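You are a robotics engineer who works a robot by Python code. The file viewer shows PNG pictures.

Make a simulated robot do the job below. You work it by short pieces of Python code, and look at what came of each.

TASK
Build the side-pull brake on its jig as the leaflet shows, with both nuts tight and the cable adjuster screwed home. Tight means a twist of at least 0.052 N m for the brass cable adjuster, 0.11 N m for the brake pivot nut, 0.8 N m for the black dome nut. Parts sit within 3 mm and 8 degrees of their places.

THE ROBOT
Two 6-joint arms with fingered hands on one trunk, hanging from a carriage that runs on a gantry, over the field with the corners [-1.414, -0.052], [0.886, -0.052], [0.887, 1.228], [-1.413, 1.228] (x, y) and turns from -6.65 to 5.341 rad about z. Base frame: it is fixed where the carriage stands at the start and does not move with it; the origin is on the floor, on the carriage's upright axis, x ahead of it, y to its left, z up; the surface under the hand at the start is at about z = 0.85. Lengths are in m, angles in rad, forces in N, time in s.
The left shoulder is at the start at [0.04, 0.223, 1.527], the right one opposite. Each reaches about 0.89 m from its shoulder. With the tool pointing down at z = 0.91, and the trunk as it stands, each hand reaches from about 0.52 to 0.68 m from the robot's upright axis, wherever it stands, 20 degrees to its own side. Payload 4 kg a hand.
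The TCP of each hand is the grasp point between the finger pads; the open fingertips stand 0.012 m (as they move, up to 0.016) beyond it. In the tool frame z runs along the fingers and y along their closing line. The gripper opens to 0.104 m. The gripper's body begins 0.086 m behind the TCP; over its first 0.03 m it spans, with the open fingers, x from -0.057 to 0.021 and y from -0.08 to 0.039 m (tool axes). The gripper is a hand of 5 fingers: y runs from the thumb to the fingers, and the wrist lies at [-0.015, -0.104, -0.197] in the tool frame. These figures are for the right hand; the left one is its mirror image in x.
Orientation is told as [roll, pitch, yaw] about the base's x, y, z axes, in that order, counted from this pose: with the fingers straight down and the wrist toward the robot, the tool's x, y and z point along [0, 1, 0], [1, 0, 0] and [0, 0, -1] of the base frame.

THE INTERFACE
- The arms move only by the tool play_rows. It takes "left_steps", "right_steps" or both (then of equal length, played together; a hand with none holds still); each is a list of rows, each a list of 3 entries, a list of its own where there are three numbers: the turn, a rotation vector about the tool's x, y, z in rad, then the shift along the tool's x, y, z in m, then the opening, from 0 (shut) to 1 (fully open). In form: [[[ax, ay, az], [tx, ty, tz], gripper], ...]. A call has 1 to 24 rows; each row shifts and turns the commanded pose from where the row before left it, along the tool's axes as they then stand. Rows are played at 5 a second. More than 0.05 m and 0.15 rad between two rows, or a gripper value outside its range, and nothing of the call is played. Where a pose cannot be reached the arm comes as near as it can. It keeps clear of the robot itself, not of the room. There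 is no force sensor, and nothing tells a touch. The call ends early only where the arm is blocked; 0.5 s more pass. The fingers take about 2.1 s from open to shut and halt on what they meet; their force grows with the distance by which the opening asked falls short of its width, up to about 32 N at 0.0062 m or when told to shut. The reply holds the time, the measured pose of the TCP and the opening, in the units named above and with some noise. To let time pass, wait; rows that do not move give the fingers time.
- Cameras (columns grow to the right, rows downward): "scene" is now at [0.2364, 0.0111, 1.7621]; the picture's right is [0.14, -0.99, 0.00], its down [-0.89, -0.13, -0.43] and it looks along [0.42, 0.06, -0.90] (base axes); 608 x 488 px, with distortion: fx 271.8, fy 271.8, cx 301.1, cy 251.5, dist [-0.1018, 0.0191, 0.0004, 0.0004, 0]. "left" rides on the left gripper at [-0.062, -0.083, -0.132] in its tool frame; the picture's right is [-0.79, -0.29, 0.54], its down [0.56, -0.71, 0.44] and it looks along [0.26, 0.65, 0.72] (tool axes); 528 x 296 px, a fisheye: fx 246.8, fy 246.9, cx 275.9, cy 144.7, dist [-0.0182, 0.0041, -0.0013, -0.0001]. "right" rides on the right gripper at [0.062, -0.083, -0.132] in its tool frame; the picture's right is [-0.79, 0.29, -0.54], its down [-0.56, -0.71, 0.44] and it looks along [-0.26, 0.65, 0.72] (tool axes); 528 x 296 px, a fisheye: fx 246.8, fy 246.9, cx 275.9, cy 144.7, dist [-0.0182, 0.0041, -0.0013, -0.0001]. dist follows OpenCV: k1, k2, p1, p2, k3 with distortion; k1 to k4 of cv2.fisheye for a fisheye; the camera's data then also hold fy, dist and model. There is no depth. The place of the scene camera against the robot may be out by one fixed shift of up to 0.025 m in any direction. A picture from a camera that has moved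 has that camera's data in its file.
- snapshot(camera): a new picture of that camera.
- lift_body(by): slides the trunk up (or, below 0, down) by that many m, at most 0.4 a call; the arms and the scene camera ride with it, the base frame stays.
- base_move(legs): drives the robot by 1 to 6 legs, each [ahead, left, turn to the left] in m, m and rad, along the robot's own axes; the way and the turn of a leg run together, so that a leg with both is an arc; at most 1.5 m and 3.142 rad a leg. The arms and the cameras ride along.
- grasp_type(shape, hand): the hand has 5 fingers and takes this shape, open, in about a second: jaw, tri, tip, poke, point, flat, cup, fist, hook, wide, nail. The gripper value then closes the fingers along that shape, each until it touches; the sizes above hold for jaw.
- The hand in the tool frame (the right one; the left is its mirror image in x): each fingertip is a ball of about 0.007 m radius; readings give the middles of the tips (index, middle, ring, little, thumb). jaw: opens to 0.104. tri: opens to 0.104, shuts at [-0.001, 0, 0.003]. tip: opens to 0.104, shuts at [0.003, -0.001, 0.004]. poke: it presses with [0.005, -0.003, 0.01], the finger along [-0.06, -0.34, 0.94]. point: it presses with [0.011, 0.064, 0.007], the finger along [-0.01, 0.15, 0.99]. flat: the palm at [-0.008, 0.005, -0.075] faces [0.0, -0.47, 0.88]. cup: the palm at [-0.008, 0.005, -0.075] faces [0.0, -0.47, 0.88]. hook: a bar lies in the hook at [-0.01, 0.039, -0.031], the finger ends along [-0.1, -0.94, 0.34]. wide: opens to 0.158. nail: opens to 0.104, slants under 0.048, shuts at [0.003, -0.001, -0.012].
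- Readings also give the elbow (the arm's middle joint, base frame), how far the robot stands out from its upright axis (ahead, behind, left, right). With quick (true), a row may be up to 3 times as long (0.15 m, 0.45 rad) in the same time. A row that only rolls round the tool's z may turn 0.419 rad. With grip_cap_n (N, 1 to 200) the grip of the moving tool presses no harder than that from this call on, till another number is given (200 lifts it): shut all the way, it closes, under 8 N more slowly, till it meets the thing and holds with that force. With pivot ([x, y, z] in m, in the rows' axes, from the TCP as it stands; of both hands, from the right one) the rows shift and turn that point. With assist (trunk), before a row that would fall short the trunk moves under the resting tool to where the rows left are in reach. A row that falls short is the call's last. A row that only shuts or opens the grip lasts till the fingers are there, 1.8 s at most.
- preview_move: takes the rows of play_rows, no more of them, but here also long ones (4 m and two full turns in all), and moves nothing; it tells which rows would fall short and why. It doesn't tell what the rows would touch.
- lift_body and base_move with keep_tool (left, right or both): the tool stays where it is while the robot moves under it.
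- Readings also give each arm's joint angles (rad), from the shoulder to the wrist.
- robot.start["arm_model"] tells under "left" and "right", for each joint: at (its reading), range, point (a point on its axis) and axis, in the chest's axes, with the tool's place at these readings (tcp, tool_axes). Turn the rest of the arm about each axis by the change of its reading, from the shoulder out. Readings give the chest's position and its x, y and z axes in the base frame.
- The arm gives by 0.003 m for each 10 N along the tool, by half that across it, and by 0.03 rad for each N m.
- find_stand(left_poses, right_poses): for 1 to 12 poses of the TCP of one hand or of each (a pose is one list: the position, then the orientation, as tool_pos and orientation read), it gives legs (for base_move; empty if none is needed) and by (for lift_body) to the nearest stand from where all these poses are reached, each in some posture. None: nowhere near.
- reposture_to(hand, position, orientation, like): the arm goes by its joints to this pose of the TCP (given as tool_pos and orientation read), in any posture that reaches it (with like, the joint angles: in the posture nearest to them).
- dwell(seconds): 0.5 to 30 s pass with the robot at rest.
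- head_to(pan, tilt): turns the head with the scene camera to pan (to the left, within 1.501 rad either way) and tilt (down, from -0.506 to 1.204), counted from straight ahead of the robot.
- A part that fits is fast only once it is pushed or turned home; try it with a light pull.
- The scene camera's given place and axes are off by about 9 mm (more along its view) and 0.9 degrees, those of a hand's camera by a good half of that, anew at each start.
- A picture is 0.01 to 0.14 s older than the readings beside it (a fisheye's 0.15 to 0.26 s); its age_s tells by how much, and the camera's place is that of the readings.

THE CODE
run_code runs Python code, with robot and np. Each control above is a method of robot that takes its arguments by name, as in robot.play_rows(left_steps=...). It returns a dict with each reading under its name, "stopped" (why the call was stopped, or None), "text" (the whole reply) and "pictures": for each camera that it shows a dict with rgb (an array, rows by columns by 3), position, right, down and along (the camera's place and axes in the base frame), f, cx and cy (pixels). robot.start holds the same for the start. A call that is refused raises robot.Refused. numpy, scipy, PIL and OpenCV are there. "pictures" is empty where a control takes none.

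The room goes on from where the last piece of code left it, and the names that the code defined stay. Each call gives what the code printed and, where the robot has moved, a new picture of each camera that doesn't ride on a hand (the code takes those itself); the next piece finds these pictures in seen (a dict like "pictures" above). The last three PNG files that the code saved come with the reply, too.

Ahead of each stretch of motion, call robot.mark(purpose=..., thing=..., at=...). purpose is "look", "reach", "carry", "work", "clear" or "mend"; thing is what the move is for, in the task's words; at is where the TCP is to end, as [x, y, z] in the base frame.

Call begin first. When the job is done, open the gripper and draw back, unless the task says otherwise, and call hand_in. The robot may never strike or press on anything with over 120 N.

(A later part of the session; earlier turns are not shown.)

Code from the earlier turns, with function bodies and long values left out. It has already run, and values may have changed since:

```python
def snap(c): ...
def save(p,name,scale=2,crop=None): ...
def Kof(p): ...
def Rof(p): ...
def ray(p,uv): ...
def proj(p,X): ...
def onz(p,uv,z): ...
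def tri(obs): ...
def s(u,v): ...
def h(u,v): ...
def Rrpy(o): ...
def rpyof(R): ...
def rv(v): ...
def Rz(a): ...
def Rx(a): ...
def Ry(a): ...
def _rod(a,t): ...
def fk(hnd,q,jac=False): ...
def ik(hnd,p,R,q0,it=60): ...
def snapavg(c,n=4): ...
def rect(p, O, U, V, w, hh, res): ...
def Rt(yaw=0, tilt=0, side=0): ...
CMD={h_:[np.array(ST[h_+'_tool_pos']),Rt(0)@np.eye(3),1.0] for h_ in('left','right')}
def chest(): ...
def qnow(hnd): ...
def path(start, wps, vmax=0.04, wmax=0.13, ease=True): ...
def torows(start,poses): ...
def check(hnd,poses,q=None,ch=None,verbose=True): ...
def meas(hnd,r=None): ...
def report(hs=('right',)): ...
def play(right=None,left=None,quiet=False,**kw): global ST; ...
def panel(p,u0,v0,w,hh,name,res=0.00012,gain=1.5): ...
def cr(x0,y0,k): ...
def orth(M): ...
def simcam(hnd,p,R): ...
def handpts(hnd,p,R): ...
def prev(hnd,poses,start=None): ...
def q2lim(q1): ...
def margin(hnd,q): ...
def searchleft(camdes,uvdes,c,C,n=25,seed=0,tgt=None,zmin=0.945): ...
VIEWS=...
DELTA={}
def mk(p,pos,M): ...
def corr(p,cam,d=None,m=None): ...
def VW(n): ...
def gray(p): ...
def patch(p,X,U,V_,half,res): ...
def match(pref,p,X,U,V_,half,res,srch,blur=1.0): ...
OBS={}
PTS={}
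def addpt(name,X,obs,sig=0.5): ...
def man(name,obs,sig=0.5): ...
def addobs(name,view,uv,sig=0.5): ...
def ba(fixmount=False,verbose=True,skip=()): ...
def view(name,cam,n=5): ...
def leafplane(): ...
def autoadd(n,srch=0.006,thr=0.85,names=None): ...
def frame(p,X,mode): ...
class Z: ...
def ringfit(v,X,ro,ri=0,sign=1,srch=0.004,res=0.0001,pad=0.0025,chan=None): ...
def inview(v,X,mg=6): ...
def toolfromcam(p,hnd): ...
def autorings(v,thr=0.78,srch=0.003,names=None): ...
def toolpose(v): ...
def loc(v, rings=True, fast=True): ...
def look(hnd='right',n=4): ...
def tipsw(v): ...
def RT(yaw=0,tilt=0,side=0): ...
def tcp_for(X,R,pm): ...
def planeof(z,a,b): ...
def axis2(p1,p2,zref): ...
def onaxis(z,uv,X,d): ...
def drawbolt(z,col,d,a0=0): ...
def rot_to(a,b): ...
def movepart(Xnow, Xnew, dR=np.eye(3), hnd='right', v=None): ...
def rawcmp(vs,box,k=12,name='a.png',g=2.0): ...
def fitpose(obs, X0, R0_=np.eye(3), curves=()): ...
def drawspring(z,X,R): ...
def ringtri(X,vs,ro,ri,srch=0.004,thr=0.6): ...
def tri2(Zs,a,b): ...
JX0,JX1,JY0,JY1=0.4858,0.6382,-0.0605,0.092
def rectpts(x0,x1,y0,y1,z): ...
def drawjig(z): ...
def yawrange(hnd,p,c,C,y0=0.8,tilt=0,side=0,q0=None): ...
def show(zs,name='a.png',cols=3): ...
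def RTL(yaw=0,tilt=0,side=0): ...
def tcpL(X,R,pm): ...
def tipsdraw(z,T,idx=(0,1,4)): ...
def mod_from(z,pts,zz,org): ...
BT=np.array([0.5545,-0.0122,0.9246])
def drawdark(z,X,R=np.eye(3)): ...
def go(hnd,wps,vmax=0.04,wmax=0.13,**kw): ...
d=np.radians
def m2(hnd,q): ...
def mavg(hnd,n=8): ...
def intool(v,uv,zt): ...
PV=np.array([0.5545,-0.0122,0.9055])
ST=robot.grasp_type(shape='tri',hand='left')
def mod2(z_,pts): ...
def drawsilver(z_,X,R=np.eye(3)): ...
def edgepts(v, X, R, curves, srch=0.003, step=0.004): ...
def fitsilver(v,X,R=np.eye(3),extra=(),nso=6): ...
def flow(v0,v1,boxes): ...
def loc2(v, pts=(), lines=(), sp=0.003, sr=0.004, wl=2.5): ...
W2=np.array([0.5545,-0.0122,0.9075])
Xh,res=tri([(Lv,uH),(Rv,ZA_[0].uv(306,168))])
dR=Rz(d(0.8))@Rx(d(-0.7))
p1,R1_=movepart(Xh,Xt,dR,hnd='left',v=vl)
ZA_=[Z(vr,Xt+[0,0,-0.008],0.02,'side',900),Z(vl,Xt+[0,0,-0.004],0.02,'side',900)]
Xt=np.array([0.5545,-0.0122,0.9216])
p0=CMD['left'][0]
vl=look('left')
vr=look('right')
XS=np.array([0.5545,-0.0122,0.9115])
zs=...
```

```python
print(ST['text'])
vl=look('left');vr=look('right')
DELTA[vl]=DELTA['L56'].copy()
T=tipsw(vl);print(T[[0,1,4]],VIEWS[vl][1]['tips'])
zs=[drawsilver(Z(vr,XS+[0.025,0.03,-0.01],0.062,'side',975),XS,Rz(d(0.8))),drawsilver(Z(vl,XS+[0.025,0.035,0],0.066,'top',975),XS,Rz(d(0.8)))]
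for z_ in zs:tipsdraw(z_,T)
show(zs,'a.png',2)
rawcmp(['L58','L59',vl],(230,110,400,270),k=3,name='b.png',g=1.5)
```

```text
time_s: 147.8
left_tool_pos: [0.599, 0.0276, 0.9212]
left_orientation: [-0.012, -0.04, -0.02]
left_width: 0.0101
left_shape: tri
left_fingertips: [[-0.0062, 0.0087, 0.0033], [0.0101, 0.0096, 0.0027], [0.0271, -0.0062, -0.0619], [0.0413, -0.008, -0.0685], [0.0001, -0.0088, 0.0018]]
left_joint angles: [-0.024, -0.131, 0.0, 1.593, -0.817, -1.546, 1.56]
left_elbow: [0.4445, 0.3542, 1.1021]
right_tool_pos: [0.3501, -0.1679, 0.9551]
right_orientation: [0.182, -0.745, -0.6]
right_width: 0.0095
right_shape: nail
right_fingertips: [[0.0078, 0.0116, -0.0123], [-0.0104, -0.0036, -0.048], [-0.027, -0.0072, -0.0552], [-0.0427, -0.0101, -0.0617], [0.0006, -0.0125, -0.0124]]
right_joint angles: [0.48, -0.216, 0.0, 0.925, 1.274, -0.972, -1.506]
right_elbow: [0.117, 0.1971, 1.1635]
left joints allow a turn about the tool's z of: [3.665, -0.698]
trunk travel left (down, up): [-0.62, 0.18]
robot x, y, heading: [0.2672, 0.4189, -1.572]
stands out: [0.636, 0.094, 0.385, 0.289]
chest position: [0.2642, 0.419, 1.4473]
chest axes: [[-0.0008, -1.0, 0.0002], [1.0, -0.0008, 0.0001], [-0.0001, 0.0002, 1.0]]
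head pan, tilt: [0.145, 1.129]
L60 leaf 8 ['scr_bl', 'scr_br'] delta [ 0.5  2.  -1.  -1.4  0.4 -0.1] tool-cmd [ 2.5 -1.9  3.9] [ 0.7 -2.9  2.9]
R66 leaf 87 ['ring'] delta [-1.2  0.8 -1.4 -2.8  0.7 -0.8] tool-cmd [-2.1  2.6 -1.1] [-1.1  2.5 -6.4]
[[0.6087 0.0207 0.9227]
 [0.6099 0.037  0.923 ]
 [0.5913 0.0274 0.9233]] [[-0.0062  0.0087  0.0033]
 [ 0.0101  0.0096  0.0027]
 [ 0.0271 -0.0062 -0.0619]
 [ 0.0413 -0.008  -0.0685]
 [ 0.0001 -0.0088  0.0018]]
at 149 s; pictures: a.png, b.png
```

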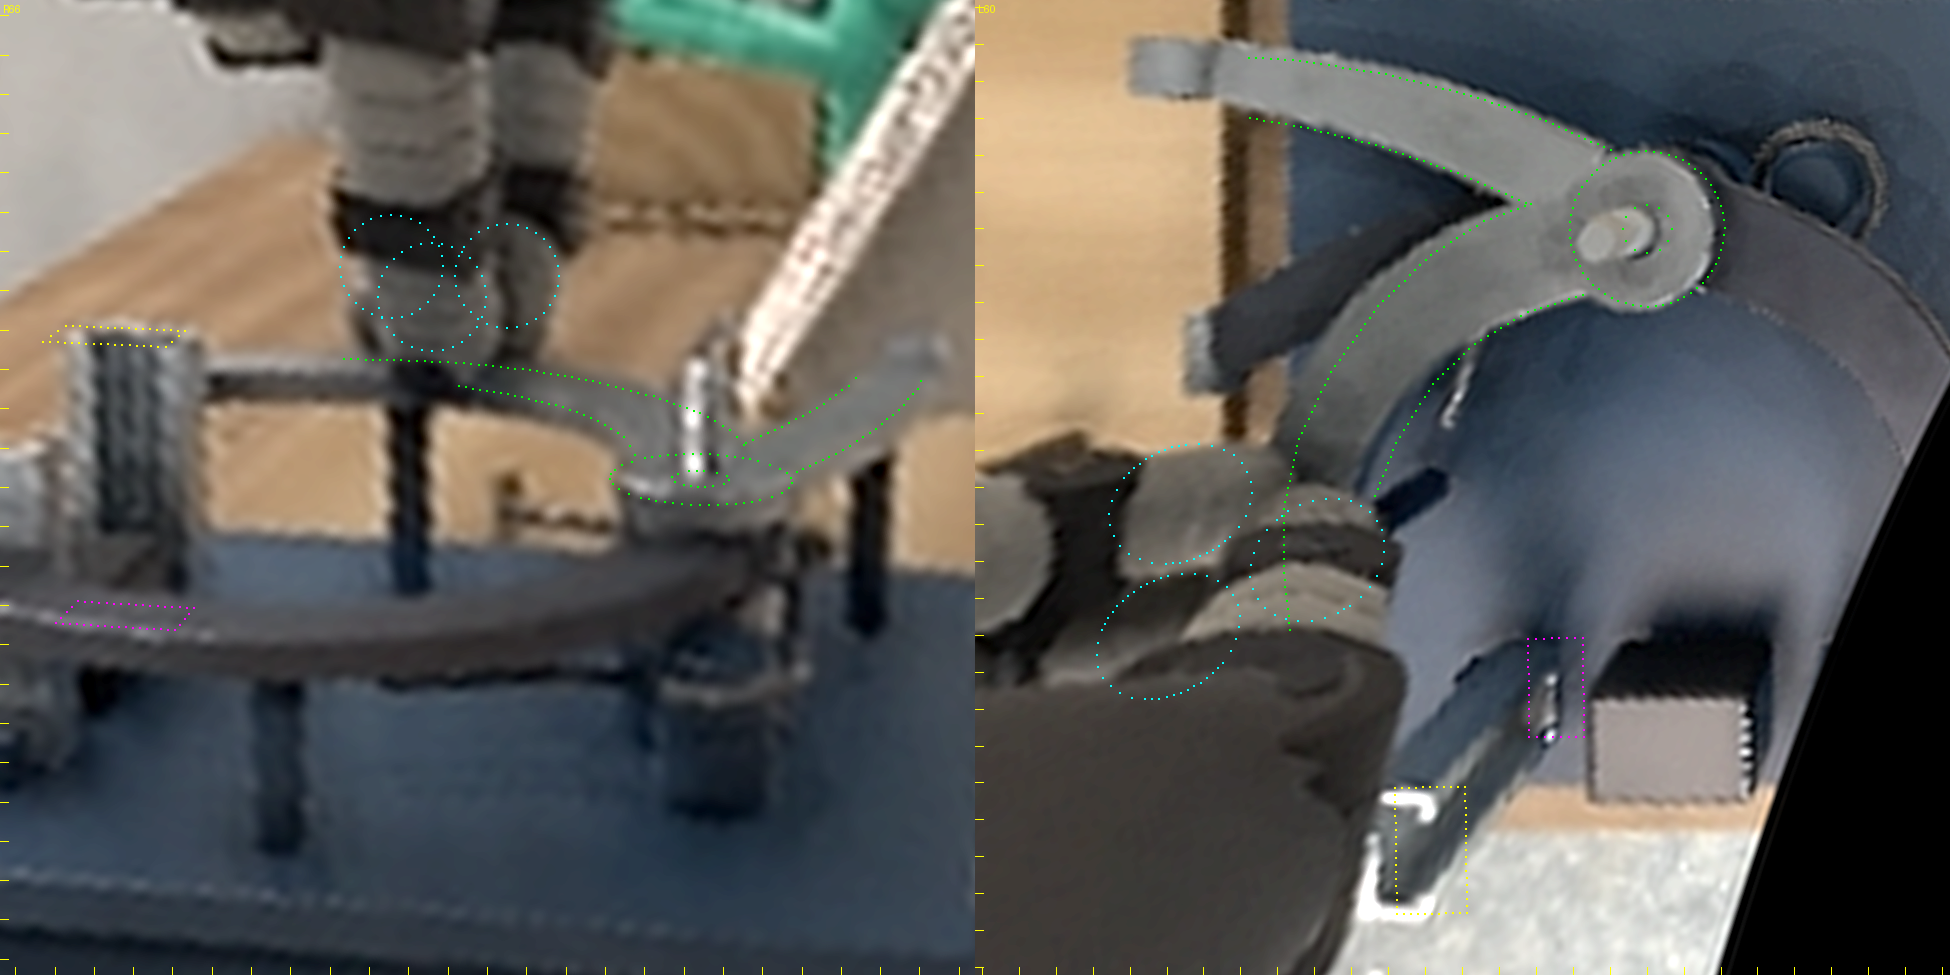

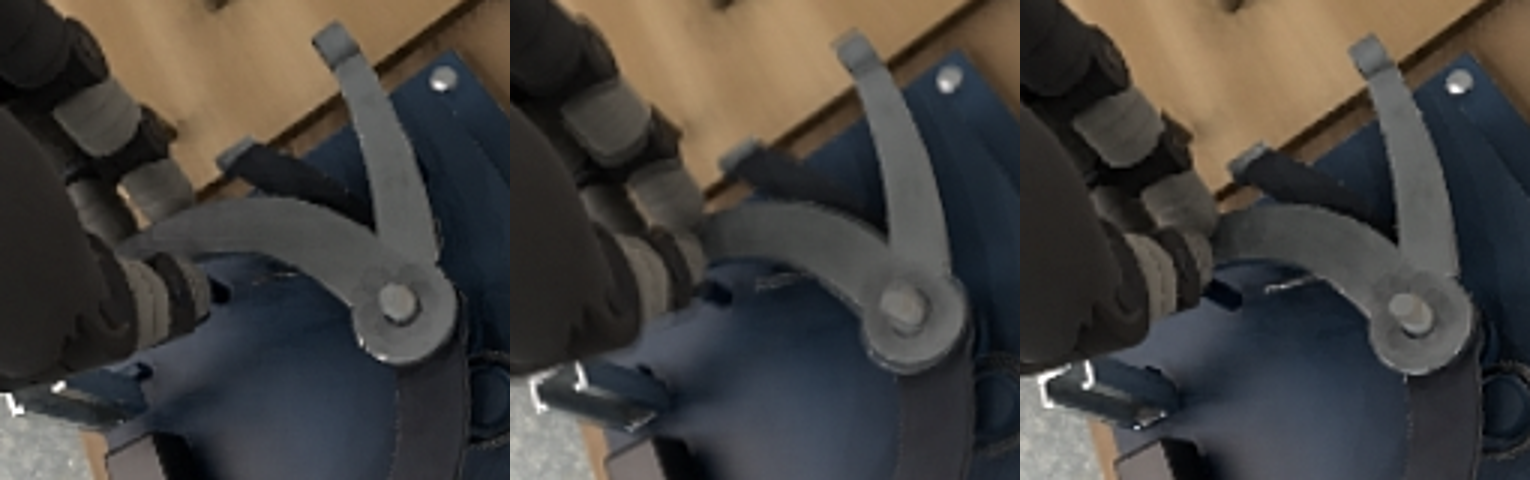

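```python
p0=CMD['left'][0]
robot.mark(purpose='clear',thing='silver arm',at=(p0+[0.02,0,0.04]).tolist())
go('left',[(p0+[0,0,0.012],None,None,0.006),(p0+[0.02,0,0.04],None,0.15,0.02)])
vl=look('left');vr=look('right')
loc2(vl)
zs=[drawsilver(Z(vr,XS+[0.025,0.03,-0.01],0.062,'side',975),XS),drawsilver(Z(vl,XS+[0.015,0.035,0],0.072,'top',975),XS)]
drawdark(zs[1],PV)
show(zs,'a.png',2)
HX=np.array([0.581,-0.044,0.855])
vs=[v for v in VIEWS if VIEWS[v][0]!='scene' and VW(v)['position'][1]<-0.075 and inview(v,HX)]
print([(v,VW(v)['position'].round(3).tolist()) for v in vs])
```

```text
NOTE ["left joints allow a turn about the tool's z of: [3.491, -0.524]"]
left t 150.2 cmd [0.6184 0.0283 0.9571] meas-cmd mm [ 0.5 -0.4  0.4] rot mrad [4. 0. 3.] w 0.0159 chest z 1.4472 stopped None
L61 leaf 13 ['scr_bl', 'scr_br'] delta [ 1.   2.1 -0.5 -1.2  0.7  0.1] tool-cmd [ 0.3 -0.3 -0.2] [4.5 3.3 2.6]
R67 leaf 92 ['scr_bl', 'ring'] delta [-1.  -1.3 -0.8 -1.9  0.8  0.2] tool-cmd [-2.4  3.2 -1.3] [-1.8  2.2 -6.6]
L61 res {'scr_bl': [0.3, 0.1], 'scr_br': [-0.2, 0.1]} [] lf rms 0.24
delta [-1.2  1.6 -1.5 -2.   2.1  0.8] tool-cmd [-0.4  0.8  0.4] [2.2 2.8 1.6]
[('R0', [0.475, -0.217, 1.304])]
at 150 s; pictures: scene, a.png
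```

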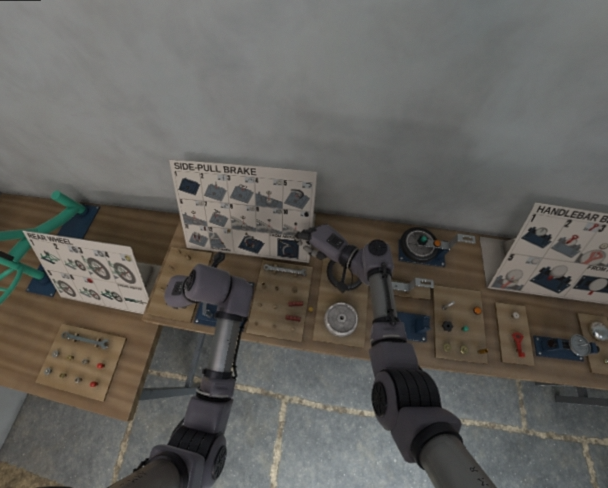

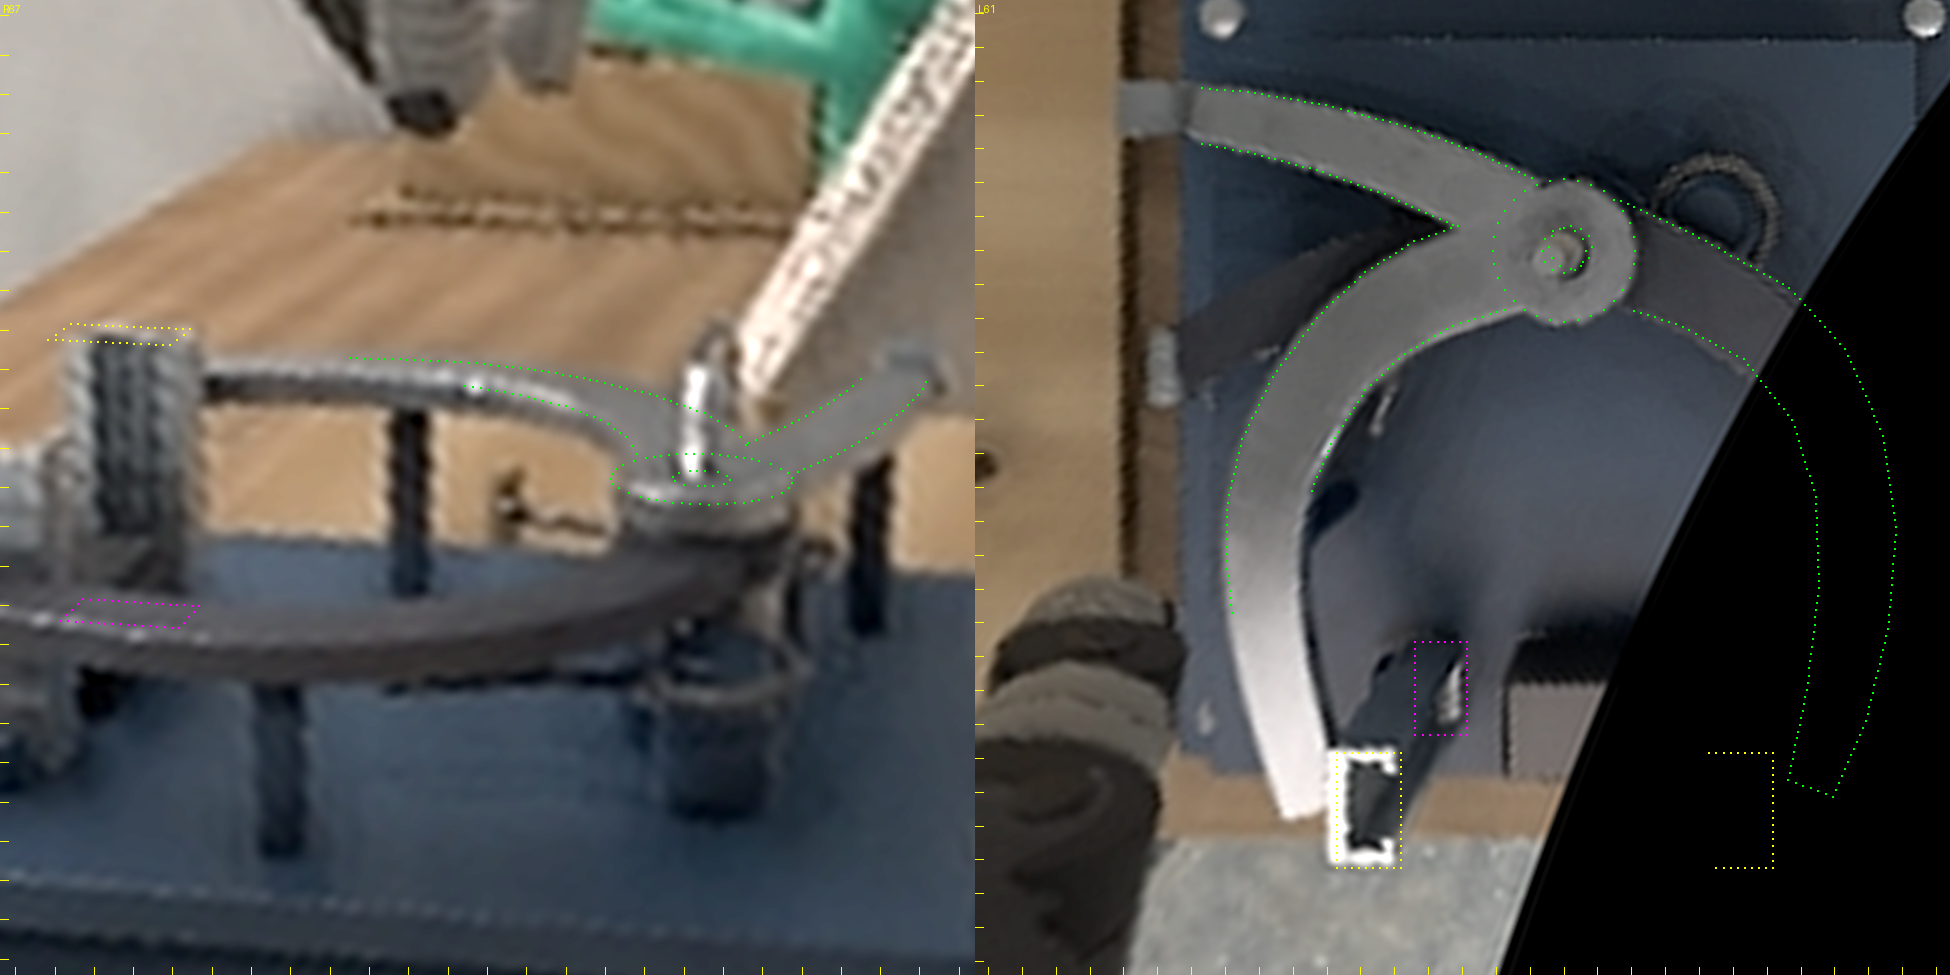

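```python
zs=[drawjig(Z('R0',[0.575,-0.045,0.857],0.05,'side',650)).dot([HX]),Z('R0',[0.581,-0.045,0.857],0.02,'side',650),
    Z('L45',[0.6254,0.0229,0.8534],0.025,'top',650).line(rectpts(0.5,0.621,-0.0455,0.0825,0.880),(255,0,0)).line(rectpts(JX0,JX1,JY0,JY1,0.8525)).line(rectpts(0.5,0.621,-0.0455,0.0825,0.875),(255,0,255)),
    Z('L28',[0.6254,0.0229,0.8534],0.03,'side',650).line(rectpts(0.5,0.621,-0.0455,0.0825,0.880),(255,0,0)).line(rectpts(JX0,JX1,JY0,JY1,0.8525)),
    Z('L28',[0.6,-0.045,0.86],0.05,'side',650).line(rectpts(0.5,0.621,-0.0455,0.0825,0.880),(255,0,0)).line(rectpts(JX0,JX1,JY0,JY1,0.8525)),
    Z('L51',[0.64,-0.06,0.86],0.06,'side',650)]
show(zs,'a.png',3)
```

```text
at 150 s; pictures: a.png
```

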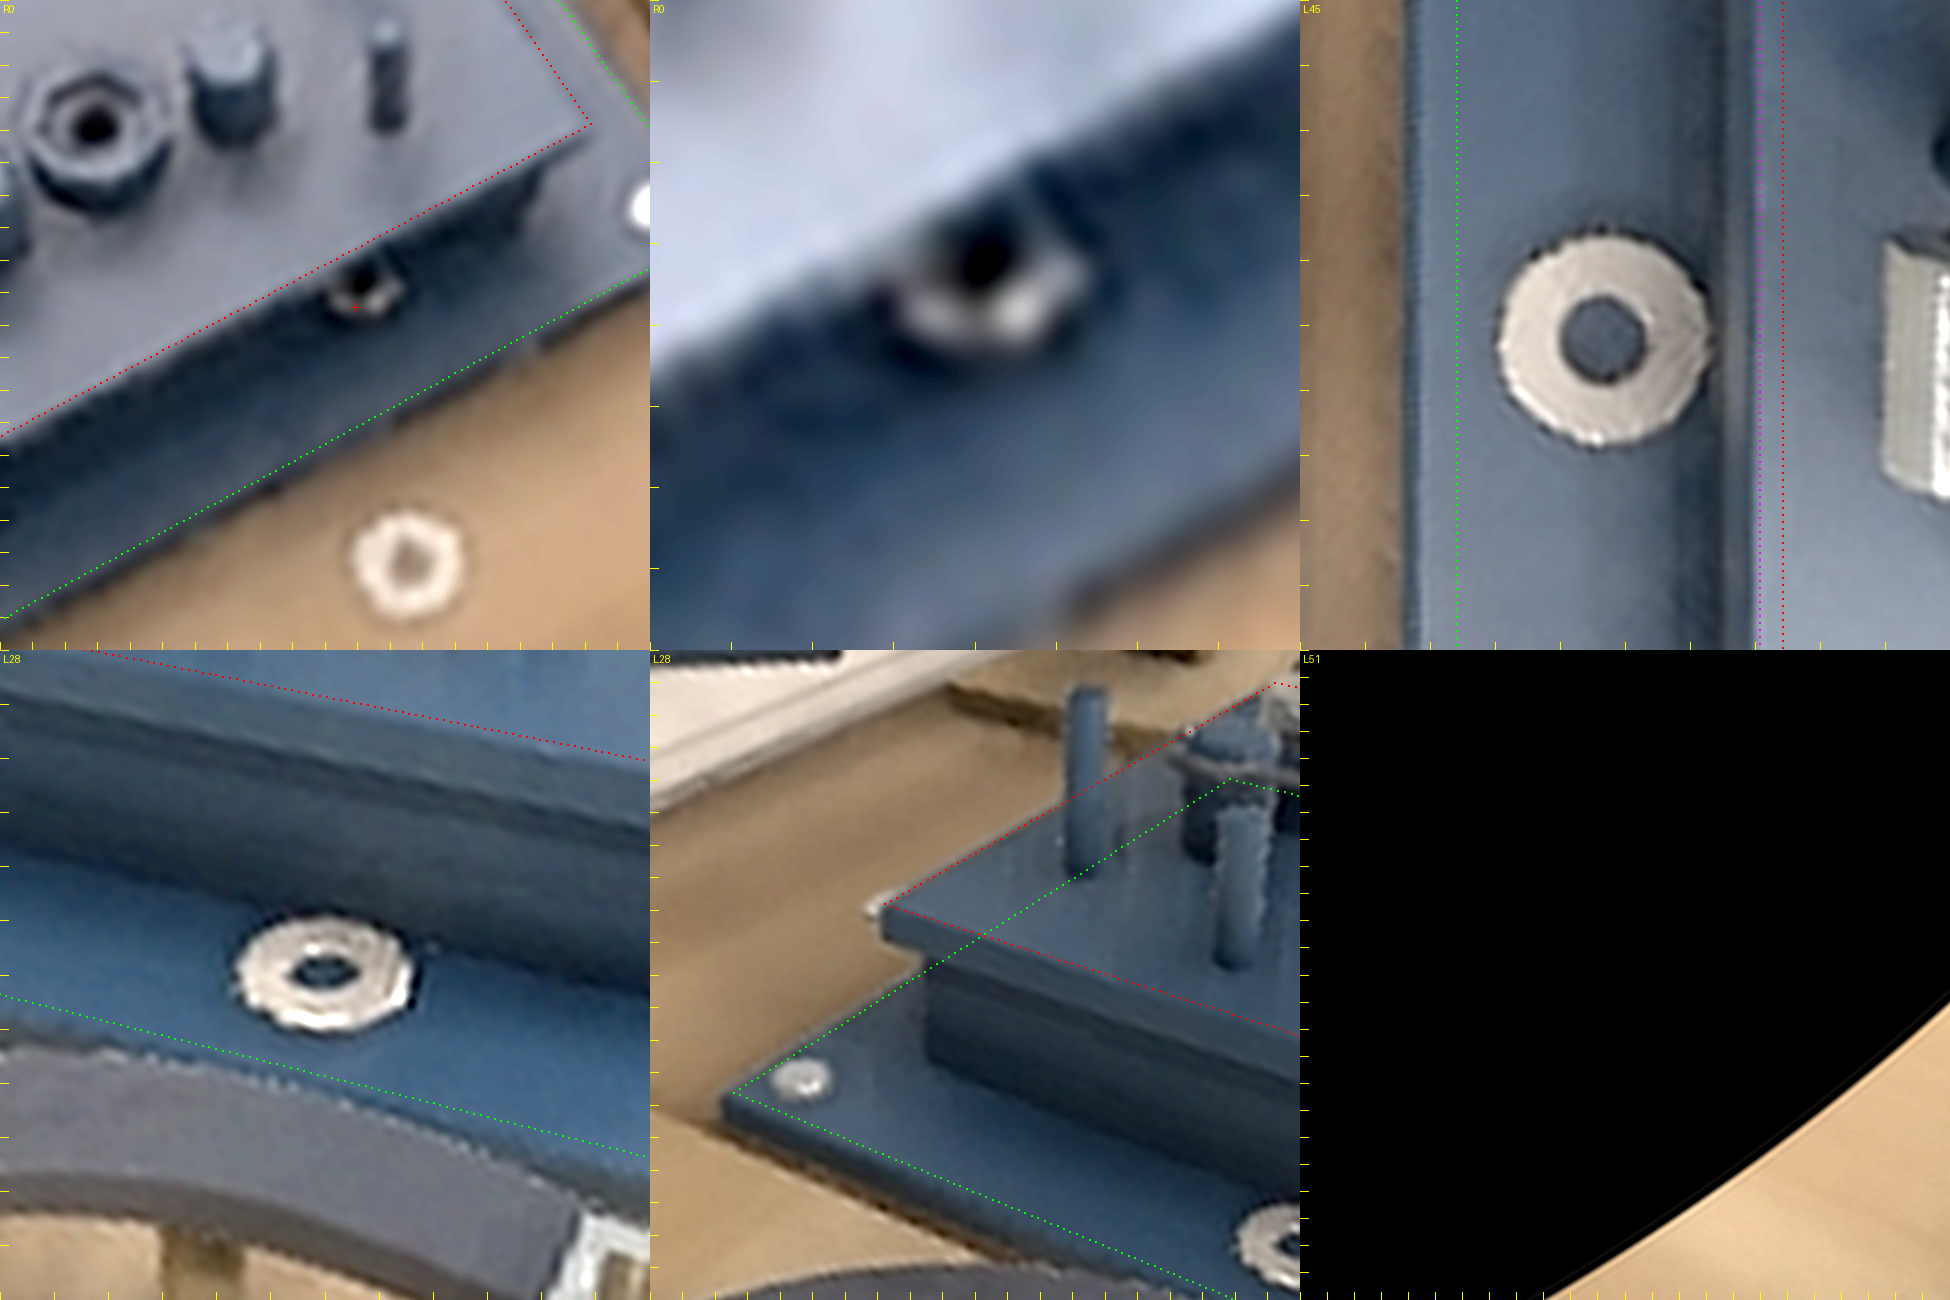

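```python
z_=Z('R0',[0.581,-0.045,0.857],0.02,'side',650)
for zz in (0.856,0.8575,0.859):print(onz(z_.p,z_.uv(988-650,258),zz))
WL0=PTS['washerL'].copy()
robot.mark(purpose='reach',thing='washer',at=[0.64,0.085,0.87])
ST=robot.grasp_type(shape='point',hand='left');CMD['left'][2]=1.0
print(ST['left_fingertips'],ST['left_width'])
TP=np.array(ST['left_fingertips'])
Rp_=Ry(d(24))@RTL(d(-10),d(5))
ball=np.array([0.6266,WL0[1],0.8534+0.0072])
PB=TP[0]+[0,0,0.001]
GP=tcpL(ball,Rp_,PB);print(GP)
print((GP+TP@Rp_.T).round(4))
ext=np.array([[0.058,0.04,-0.05],[0.058,0.02,-0.04],[0.04,0.04,-0.04],[0.02,0.04,-0.035],[-0.027,0.05,-0.09],[0,-0.052,-0.05],[-0.062,-0.083,-0.132],[0.015,-0.104,-0.197]])
print((GP+ext@Rp_.T).round(3))
ax_=Rp_@np.array([0.01,0.15,0.99])
wps=[(GP-ax_*0.075+[0,0,0.015],Rp_,None),(GP-ax_*0.014,None,None,0.02)]
poses=path(CMD['left'],wps,wmax=0.145);print(len(poses),prev('left',poses));check('left',poses)
print(np.array([p_+R_@TP[0] for p_,R_,g in poses]).round(3))
```

```text
[ 0.5843 -0.0412  0.856 ]
[ 0.584  -0.0418  0.8575]
[ 0.5836 -0.0423  0.859 ]
[[-0.012, 0.0648, -0.002], [0.01, -0.0066, -0.0551], [0.0255, -0.0109, -0.0567], [0.0416, -0.0113, -0.0608], [-0.0194, 0.0334, -0.0285]] 0.0
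[0.6465 0.0836 0.8446]
[[0.6285 0.0223 0.861 ]
 [0.6793 0.0931 0.8894]
 [0.6945 0.0948 0.8841]
 [0.7107 0.0927 0.8813]
 [0.6368 0.0567 0.8831]]
[[0.715 0.039 0.873]
 [0.713 0.057 0.861]
 [0.694 0.041 0.871]
 [0.674 0.044 0.874]
 [0.653 0.047 0.944]
 [0.674 0.139 0.882]
 [0.656 0.187 0.976]
 [0.755 0.2   1.001]]
17 every row is in reach
check left n 17 err 0.0000 margin 0.13 jump 0.70 q [-0.44  0.71  1.63  1.57 -0.52 -0.6 ]
[[0.685 0.012 0.959]
 [0.687 0.01  0.956]
 [0.687 0.009 0.953]
 [0.686 0.007 0.951]
 [0.685 0.007 0.949]
 [0.683 0.008 0.947]
 [0.68  0.009 0.946]
 [0.677 0.012 0.945]
 [0.674 0.015 0.944]
 [0.67  0.02  0.943]
 [0.667 0.025 0.942]
 [0.663 0.032 0.942]
 [0.66  0.04  0.942]
 [0.654 0.036 0.925]
 [0.647 0.033 0.908]
 [0.641 0.029 0.89 ]
 [0.634 0.026 0.873]]
at 152 s; pictures: scene
```

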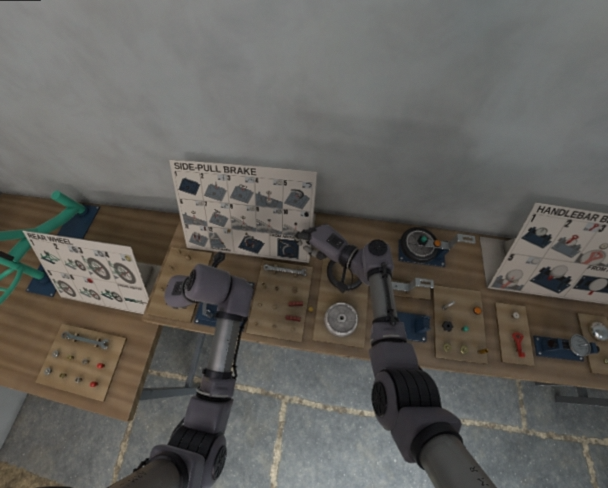

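```python
def qtraj(hnd,poses):
    c,C=chest();q=qnow(hnd);o=[]
    for p_,R_,g in poses:
        q,e=ik(hnd,C.T@(p_-c),C.T@R_,q);o.append(q)
    return np.array(o)
print(qtraj('left',poses).round(2))
for yw,tl in ((-10,5),(-10,-3),(-25,0),(-40,-3),(5,0)):
    Rp_=Ry(d(24))@RTL(d(yw),d(tl));GP=tcpL(ball,Rp_,PB);ax_=Rp_@np.array([0.01,0.15,0.99])
    wps=[(GP-ax_*0.075+[0,0,0.015],Ry(d(12))@RTL(d(yw),d(tl)),None),(GP-ax_*0.014,Rp_,None,0.02)]
    poses=path(CMD['left'],wps,wmax=0.145);print(yw,tl,ax_.round(2),(GP+TP[[3,4]]@Rp_.T).round(3).tolist(),end=' ');check('left',poses)
```

```text
[[-0.09 -0.06  1.78 -0.71 -1.53  1.39]
 [-0.16 -0.01  1.86 -0.62 -1.44  1.32]
 [-0.23  0.04  1.92 -0.52 -1.35  1.25]
 [-0.3   0.12  1.97 -0.41 -1.25  1.19]
 [-0.37  0.2   2.   -0.29 -1.14  1.14]
 [-0.44  0.31  2.02 -0.17 -1.02  1.11]
 [-0.51  0.41  2.02 -0.05 -0.89  1.07]
 [-0.57  0.52  2.01  0.07 -0.74  1.02]
 [-0.62  0.62  1.98  0.2  -0.59  0.93]
 [-0.66  0.72  1.95  0.38 -0.45  0.78]
 [-0.69  0.81  1.93  0.66 -0.34  0.53]
 [-0.7   0.93  1.9   1.11 -0.26  0.11]
 [-0.67  1.06  1.83  1.82 -0.29 -0.54]
 [-0.6   0.94  1.79  1.7  -0.37 -0.51]
 [-0.54  0.85  1.74  1.63 -0.43 -0.53]
 [-0.49  0.78  1.69  1.59 -0.48 -0.56]
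 [-0.44  0.71  1.63  1.57 -0.52 -0.6 ]]
-10 5 [-0.42 -0.24 -0.88] [[0.711, 0.093, 0.881], [0.637, 0.057, 0.883]] check left n 16 err 0.0000 margin 0.13 jump 0.33 q [-0.44  0.71  1.63  1.57 -0.52 -0.6 ]
-10 -3 [-0.41 -0.1  -0.91] [[0.714, 0.085, 0.892], [0.638, 0.053, 0.887]] check left n 17 err 0.0000 margin 0.13 jump 0.23 q [-0.4   0.72  1.66  1.37 -0.68 -0.4 ]
-25 0 [-0.45 -0.14 -0.88] [[0.726, 0.069, 0.882], [0.645, 0.054, 0.883]] check left n 18 err 0.0000 margin 0.13 jump 0.36 q [-0.28  0.74  1.43  1.76 -0.82 -0.98]
-40 -3 [-0.45 -0.08 -0.89] [[0.734, 0.044, 0.883], [0.652, 0.05, 0.881]] check left n 20 err 0.0000 margin 0.13 jump 0.30 q [-0.09  0.71  1.22  1.76 -1.1  -1.26]
5 0 [-0.38 -0.15 -0.91] [[0.695, 0.103, 0.896], [0.63, 0.053, 0.889]] check left n 15 err 0.0000 margin 0.13 jump 0.15 q [-0.49  0.62  1.79  0.92 -0.59  0.13]
at 152 s; pictures: none, as the robot has not moved
```

```python
Rp_=Ry(d(24))@RTL(d(-8),d(3));GP=tcpL(ball,Rp_,PB);ax_=Rp_@np.array([0.01,0.15,0.99])
wps=[(GP-ax_*0.075+[0,0,0.012],Ry(d(12))@RTL(d(-8),d(0)),None),(GP-ax_*0.013,Rp_,None,0.016)]
poses=path(CMD['left'],wps,wmax=0.145);print(prev('left',poses));check('left',poses)
print(np.array([p_+R_@TP[0] for p_,R_,g in poses])[-7:].round(3))
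go('left',wps,wmax=0.145)
vl=look('left');vr=look('right')
print(autorings(vl,thr=0.6,srch=0.005));loc2(vl)
T=tipsw(vl);print(T[0])
zs=[tipsdraw(Z(v,WL0+[0,0,0.012],0.035,'side',900),T,(0,4)).circ(WL0,0.008).line(rectpts(0.5,0.621,-0.0455,0.0825,0.880),(255,0,0)) for v in (vr,vl)]
show(zs,'a.png',2);save(VIEWS[vl][1],'b.png',2)
```

```text
every row is in reach
check left n 17 err 0.0000 margin 0.13 jump 0.26 q [-0.45  0.7   1.66  1.43 -0.54 -0.45]
[[0.66  0.029 0.934]
 [0.656 0.037 0.933]
 [0.652 0.035 0.921]
 [0.647 0.032 0.909]
 [0.643 0.03  0.897]
 [0.638 0.027 0.885]
 [0.634 0.025 0.873]]
NOTE ["left joints allow a turn about the tool's z of: [2.269, -2.618]"]
left t 155.7 cmd [0.6509 0.0872 0.859 ] meas-cmd mm [0.3 1.  2.5] rot mrad [ 8. -3.  4.] w 0.0 chest z 1.4472 stopped None
L62 leaf 19 [] delta [-0.1 -0.6 -2.7 -0.8  0.   0. ] tool-cmd [-0.   1.3  0. ] [ 6.2 -3.2  2.8]
R68 leaf 93 ['scr_bl'] delta [-1.  -0.7 -1.  -2.2  0.6  0.2] tool-cmd [-2.6  3.1 -1.4] [-1.8  2.7 -7. ]
['scr_bl', 'scr_fl', 'scr_fr']
L62 res {'scr_bl': [-3.3, 1.9], 'scr_fl': [0.0, -0.2], 'scr_fr': [0.1, -0.0]} [] lf rms 0.49
delta [ 5.5 -1.5  1.  -2.4 -2.   1.8] tool-cmd [-1.2 -0.   1.2] [11.8 -4.2  6.5]
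[0.6333 0.026  0.8703]
at 156 s; pictures: scene, a.png, b.png
```

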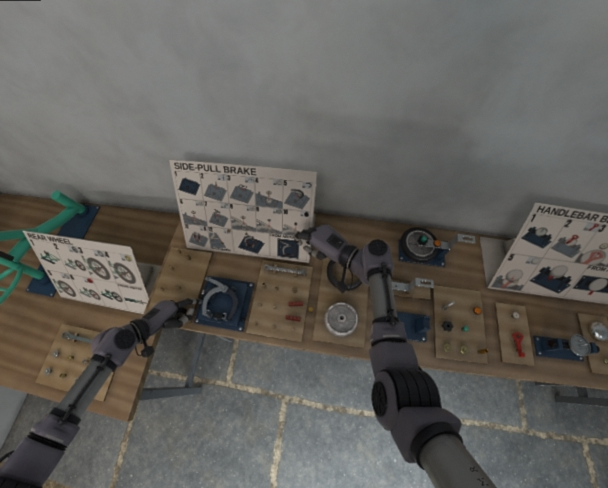

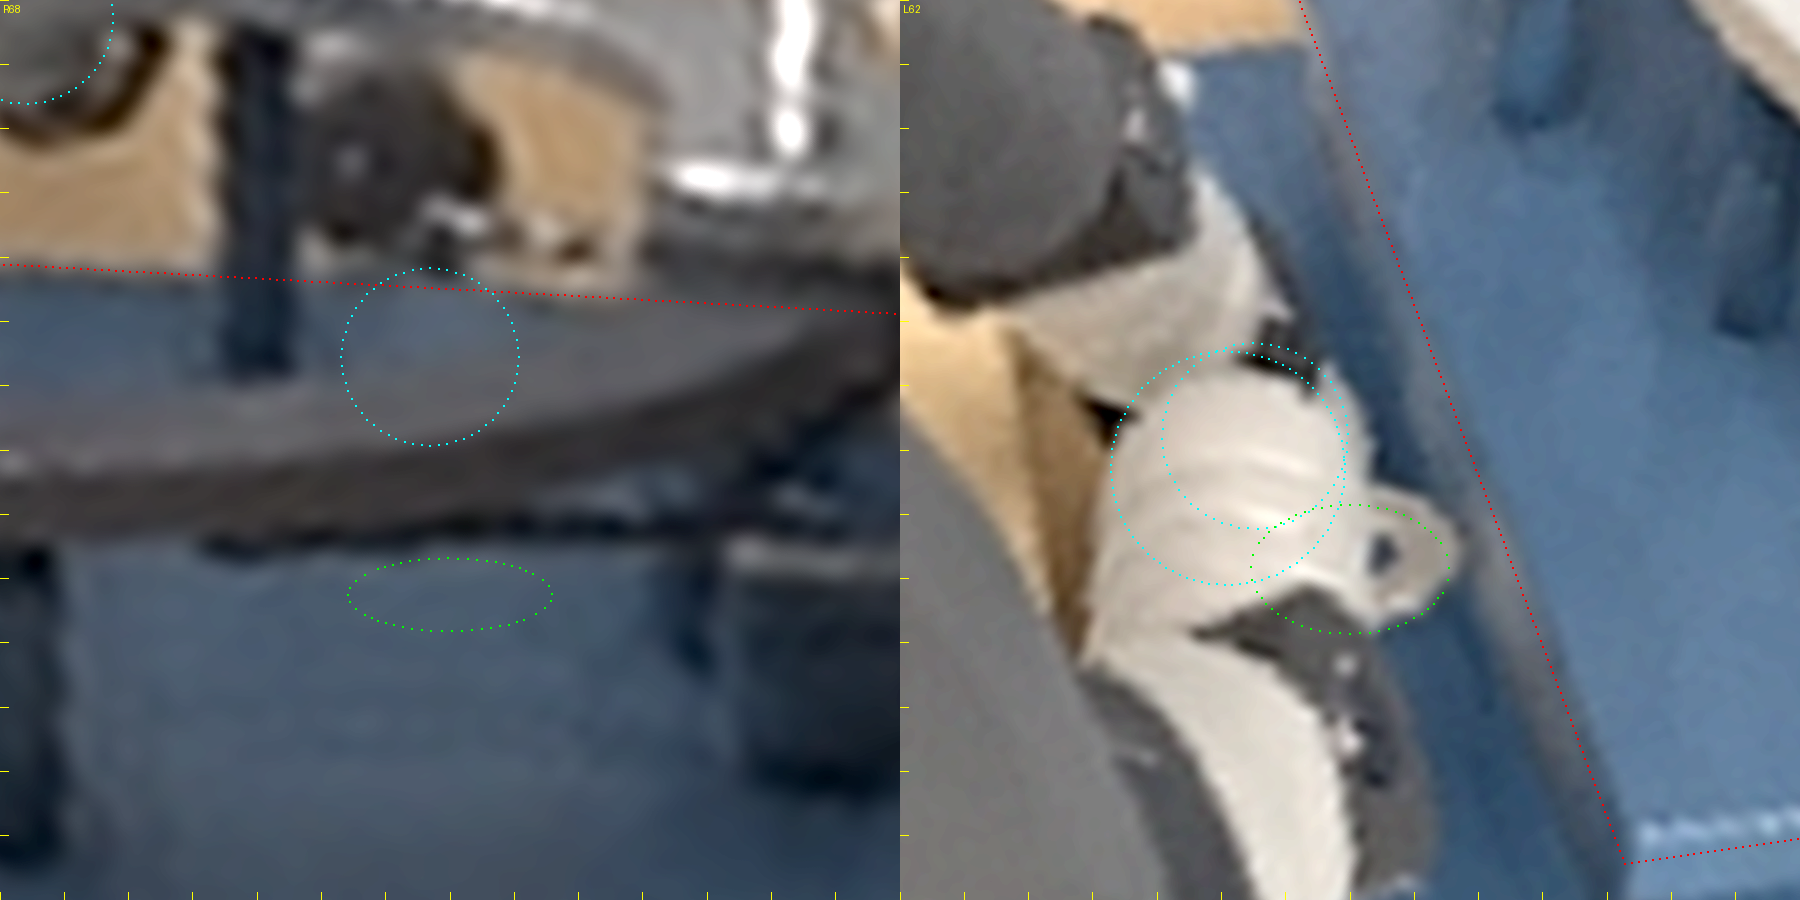

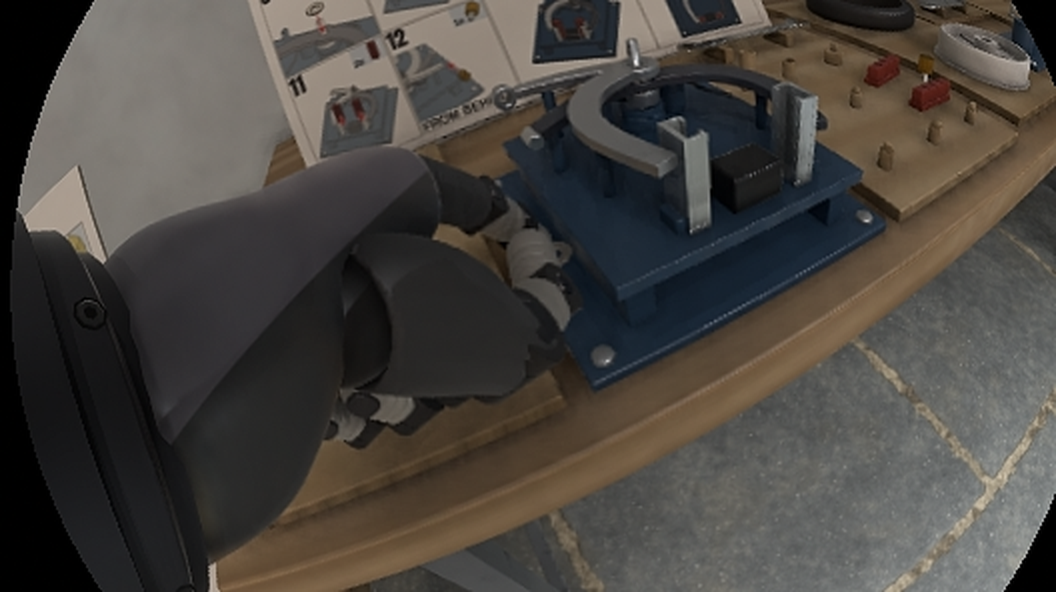

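```python
OBS['scr_bl'].pop(vl,None)
uWL=zs[1].uv(1366-900,549)
loc2(vl,pts=[(WL0,uWL,0.2)],lines=[([0.621,0,0.880],[0,1,0],zs[1].uv(1598-900,780),1.0)])
pp,RR=toolpose(vl);Bn=pp+RR@PB;print('ball',Bn,'target',ball)
T=tipsw(vl)
zs=[tipsdraw(Z(v,WL0+[0,0,0.012],0.045,'side',900),T,(0,4)).circ(WL0,0.008).line(rectpts(0.5,0.621,-0.0455,0.0825,0.880),(255,0,0)).line(rectpts(JX0,JX1,JY0,JY1,0.852)) for v in (vr,vl)]
show(zs,'a.png',2)
```

```text
L62 res {'scr_fl': [0.1, -0.4], 'scr_fr': [0.1, -0.1]} [[-0.9, 1.9]] lf rms 0.49
delta [ 5.1 -0.6  0.7 -2.2 -2.   1.5] tool-cmd [-1.1 -0.   1.1] [11.4 -3.3  6.1]
ball [0.6327 0.0246 0.8719] target [0.6266 0.0229 0.8606]
at 156 s; pictures: a.png
```

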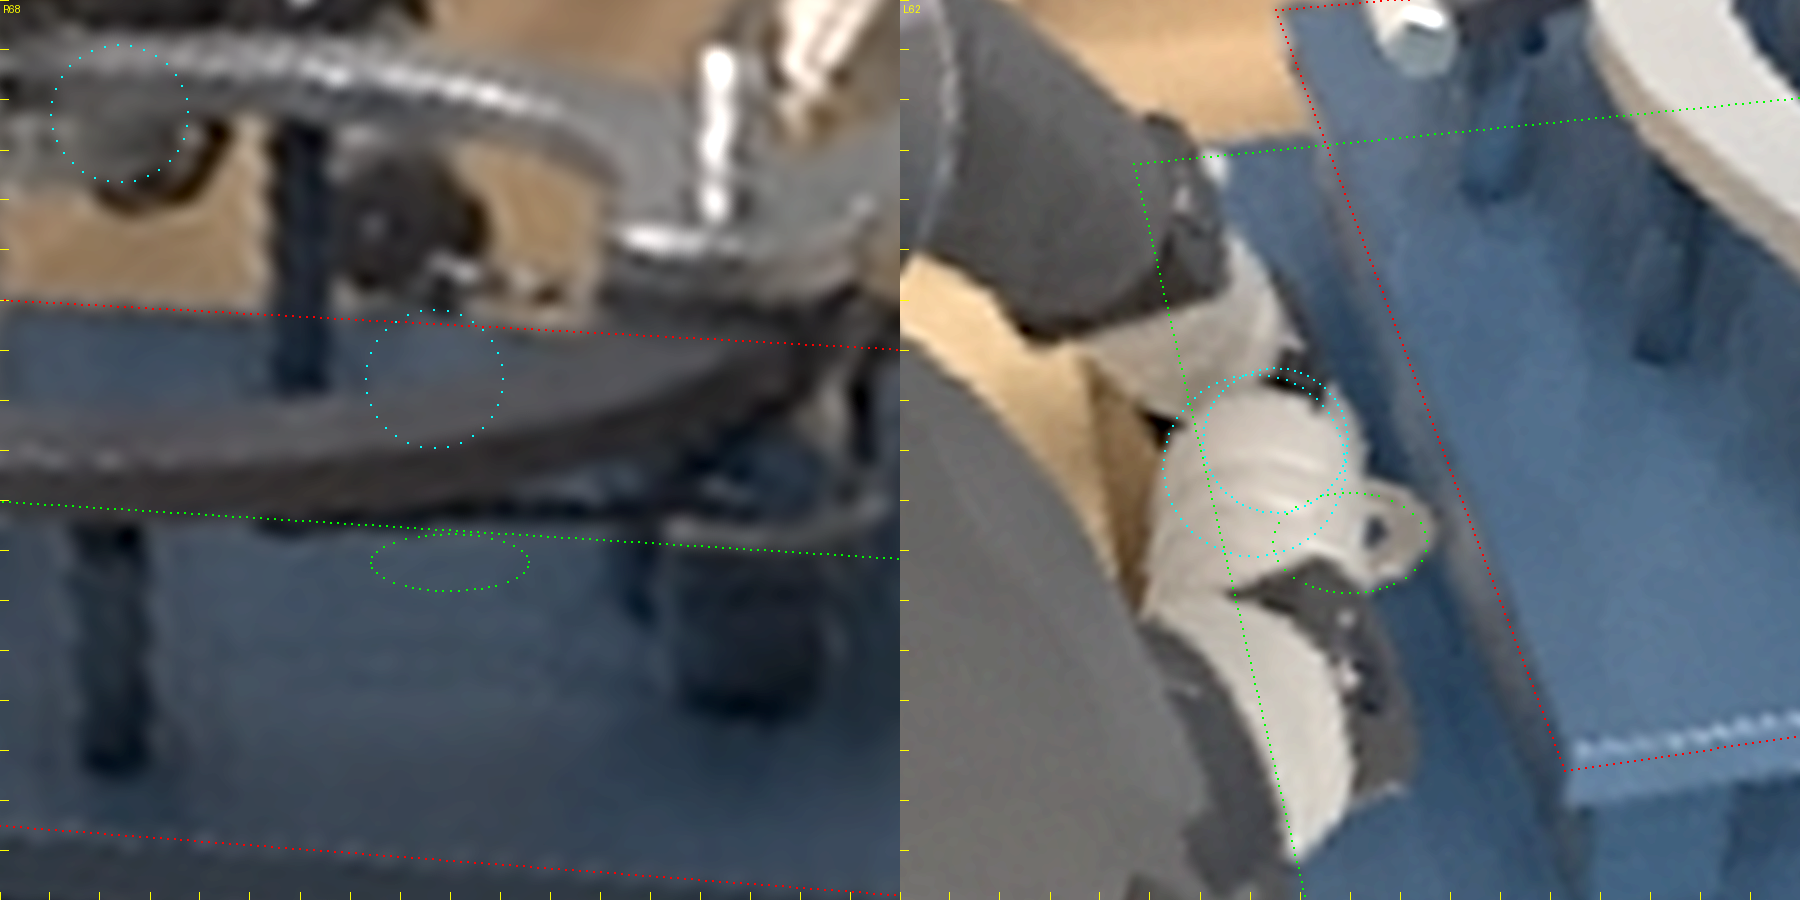

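```python
p1=CMD['left'][0]+np.array([-0.0058,-0.0022,-0.0118])
go('left',[(p1+[0.0012,0.0004,0.003],None,None,0.006),(p1,None,None,0.002)])
vl=look('left');vr=look('right')
DELTA[vl]=DELTA['L62'].copy()
T=tipsw(vl);print(T[0],VIEWS[vl][1]['tips'][0])
zs=[tipsdraw(Z(v,WL0+[0,0,0.012],0.035,'side',900),T,(0,4)).circ(WL0,0.008).line(rectpts(0.5,0.621,-0.0455,0.0825,0.880),(255,0,0)) for v in (vr,vl)]
show(zs,'a.png',2)
```

```text
NOTE ["left joints allow a turn about the tool's z of: [2.443, -2.793]"]
left t 156.9 cmd [0.6451 0.085  0.8472] meas-cmd mm [ 0.6 -0.2  3.7] rot mrad [-0. -3.  3.] w 0.0 chest z 1.4472 stopped None
L63 leaf 18 ['scr_fl', 'scr_fr'] delta [ 1.7  1.7 -0.9 -1.2 -1.2 -0.2] tool-cmd [ 0.1 -0.8  3.5] [2.9 0.3 4.4]
R69 leaf 92 ['scr_bl'] delta [-0.8 -1.2 -0.6 -1.9  0.8  0.1] tool-cmd [-1.9  3.2 -1.5] [-1.7  2.1 -6.4]
[0.627  0.0216 0.864 ] [-0.0126  0.0646 -0.0005]
at 157 s; pictures: scene, a.png
```

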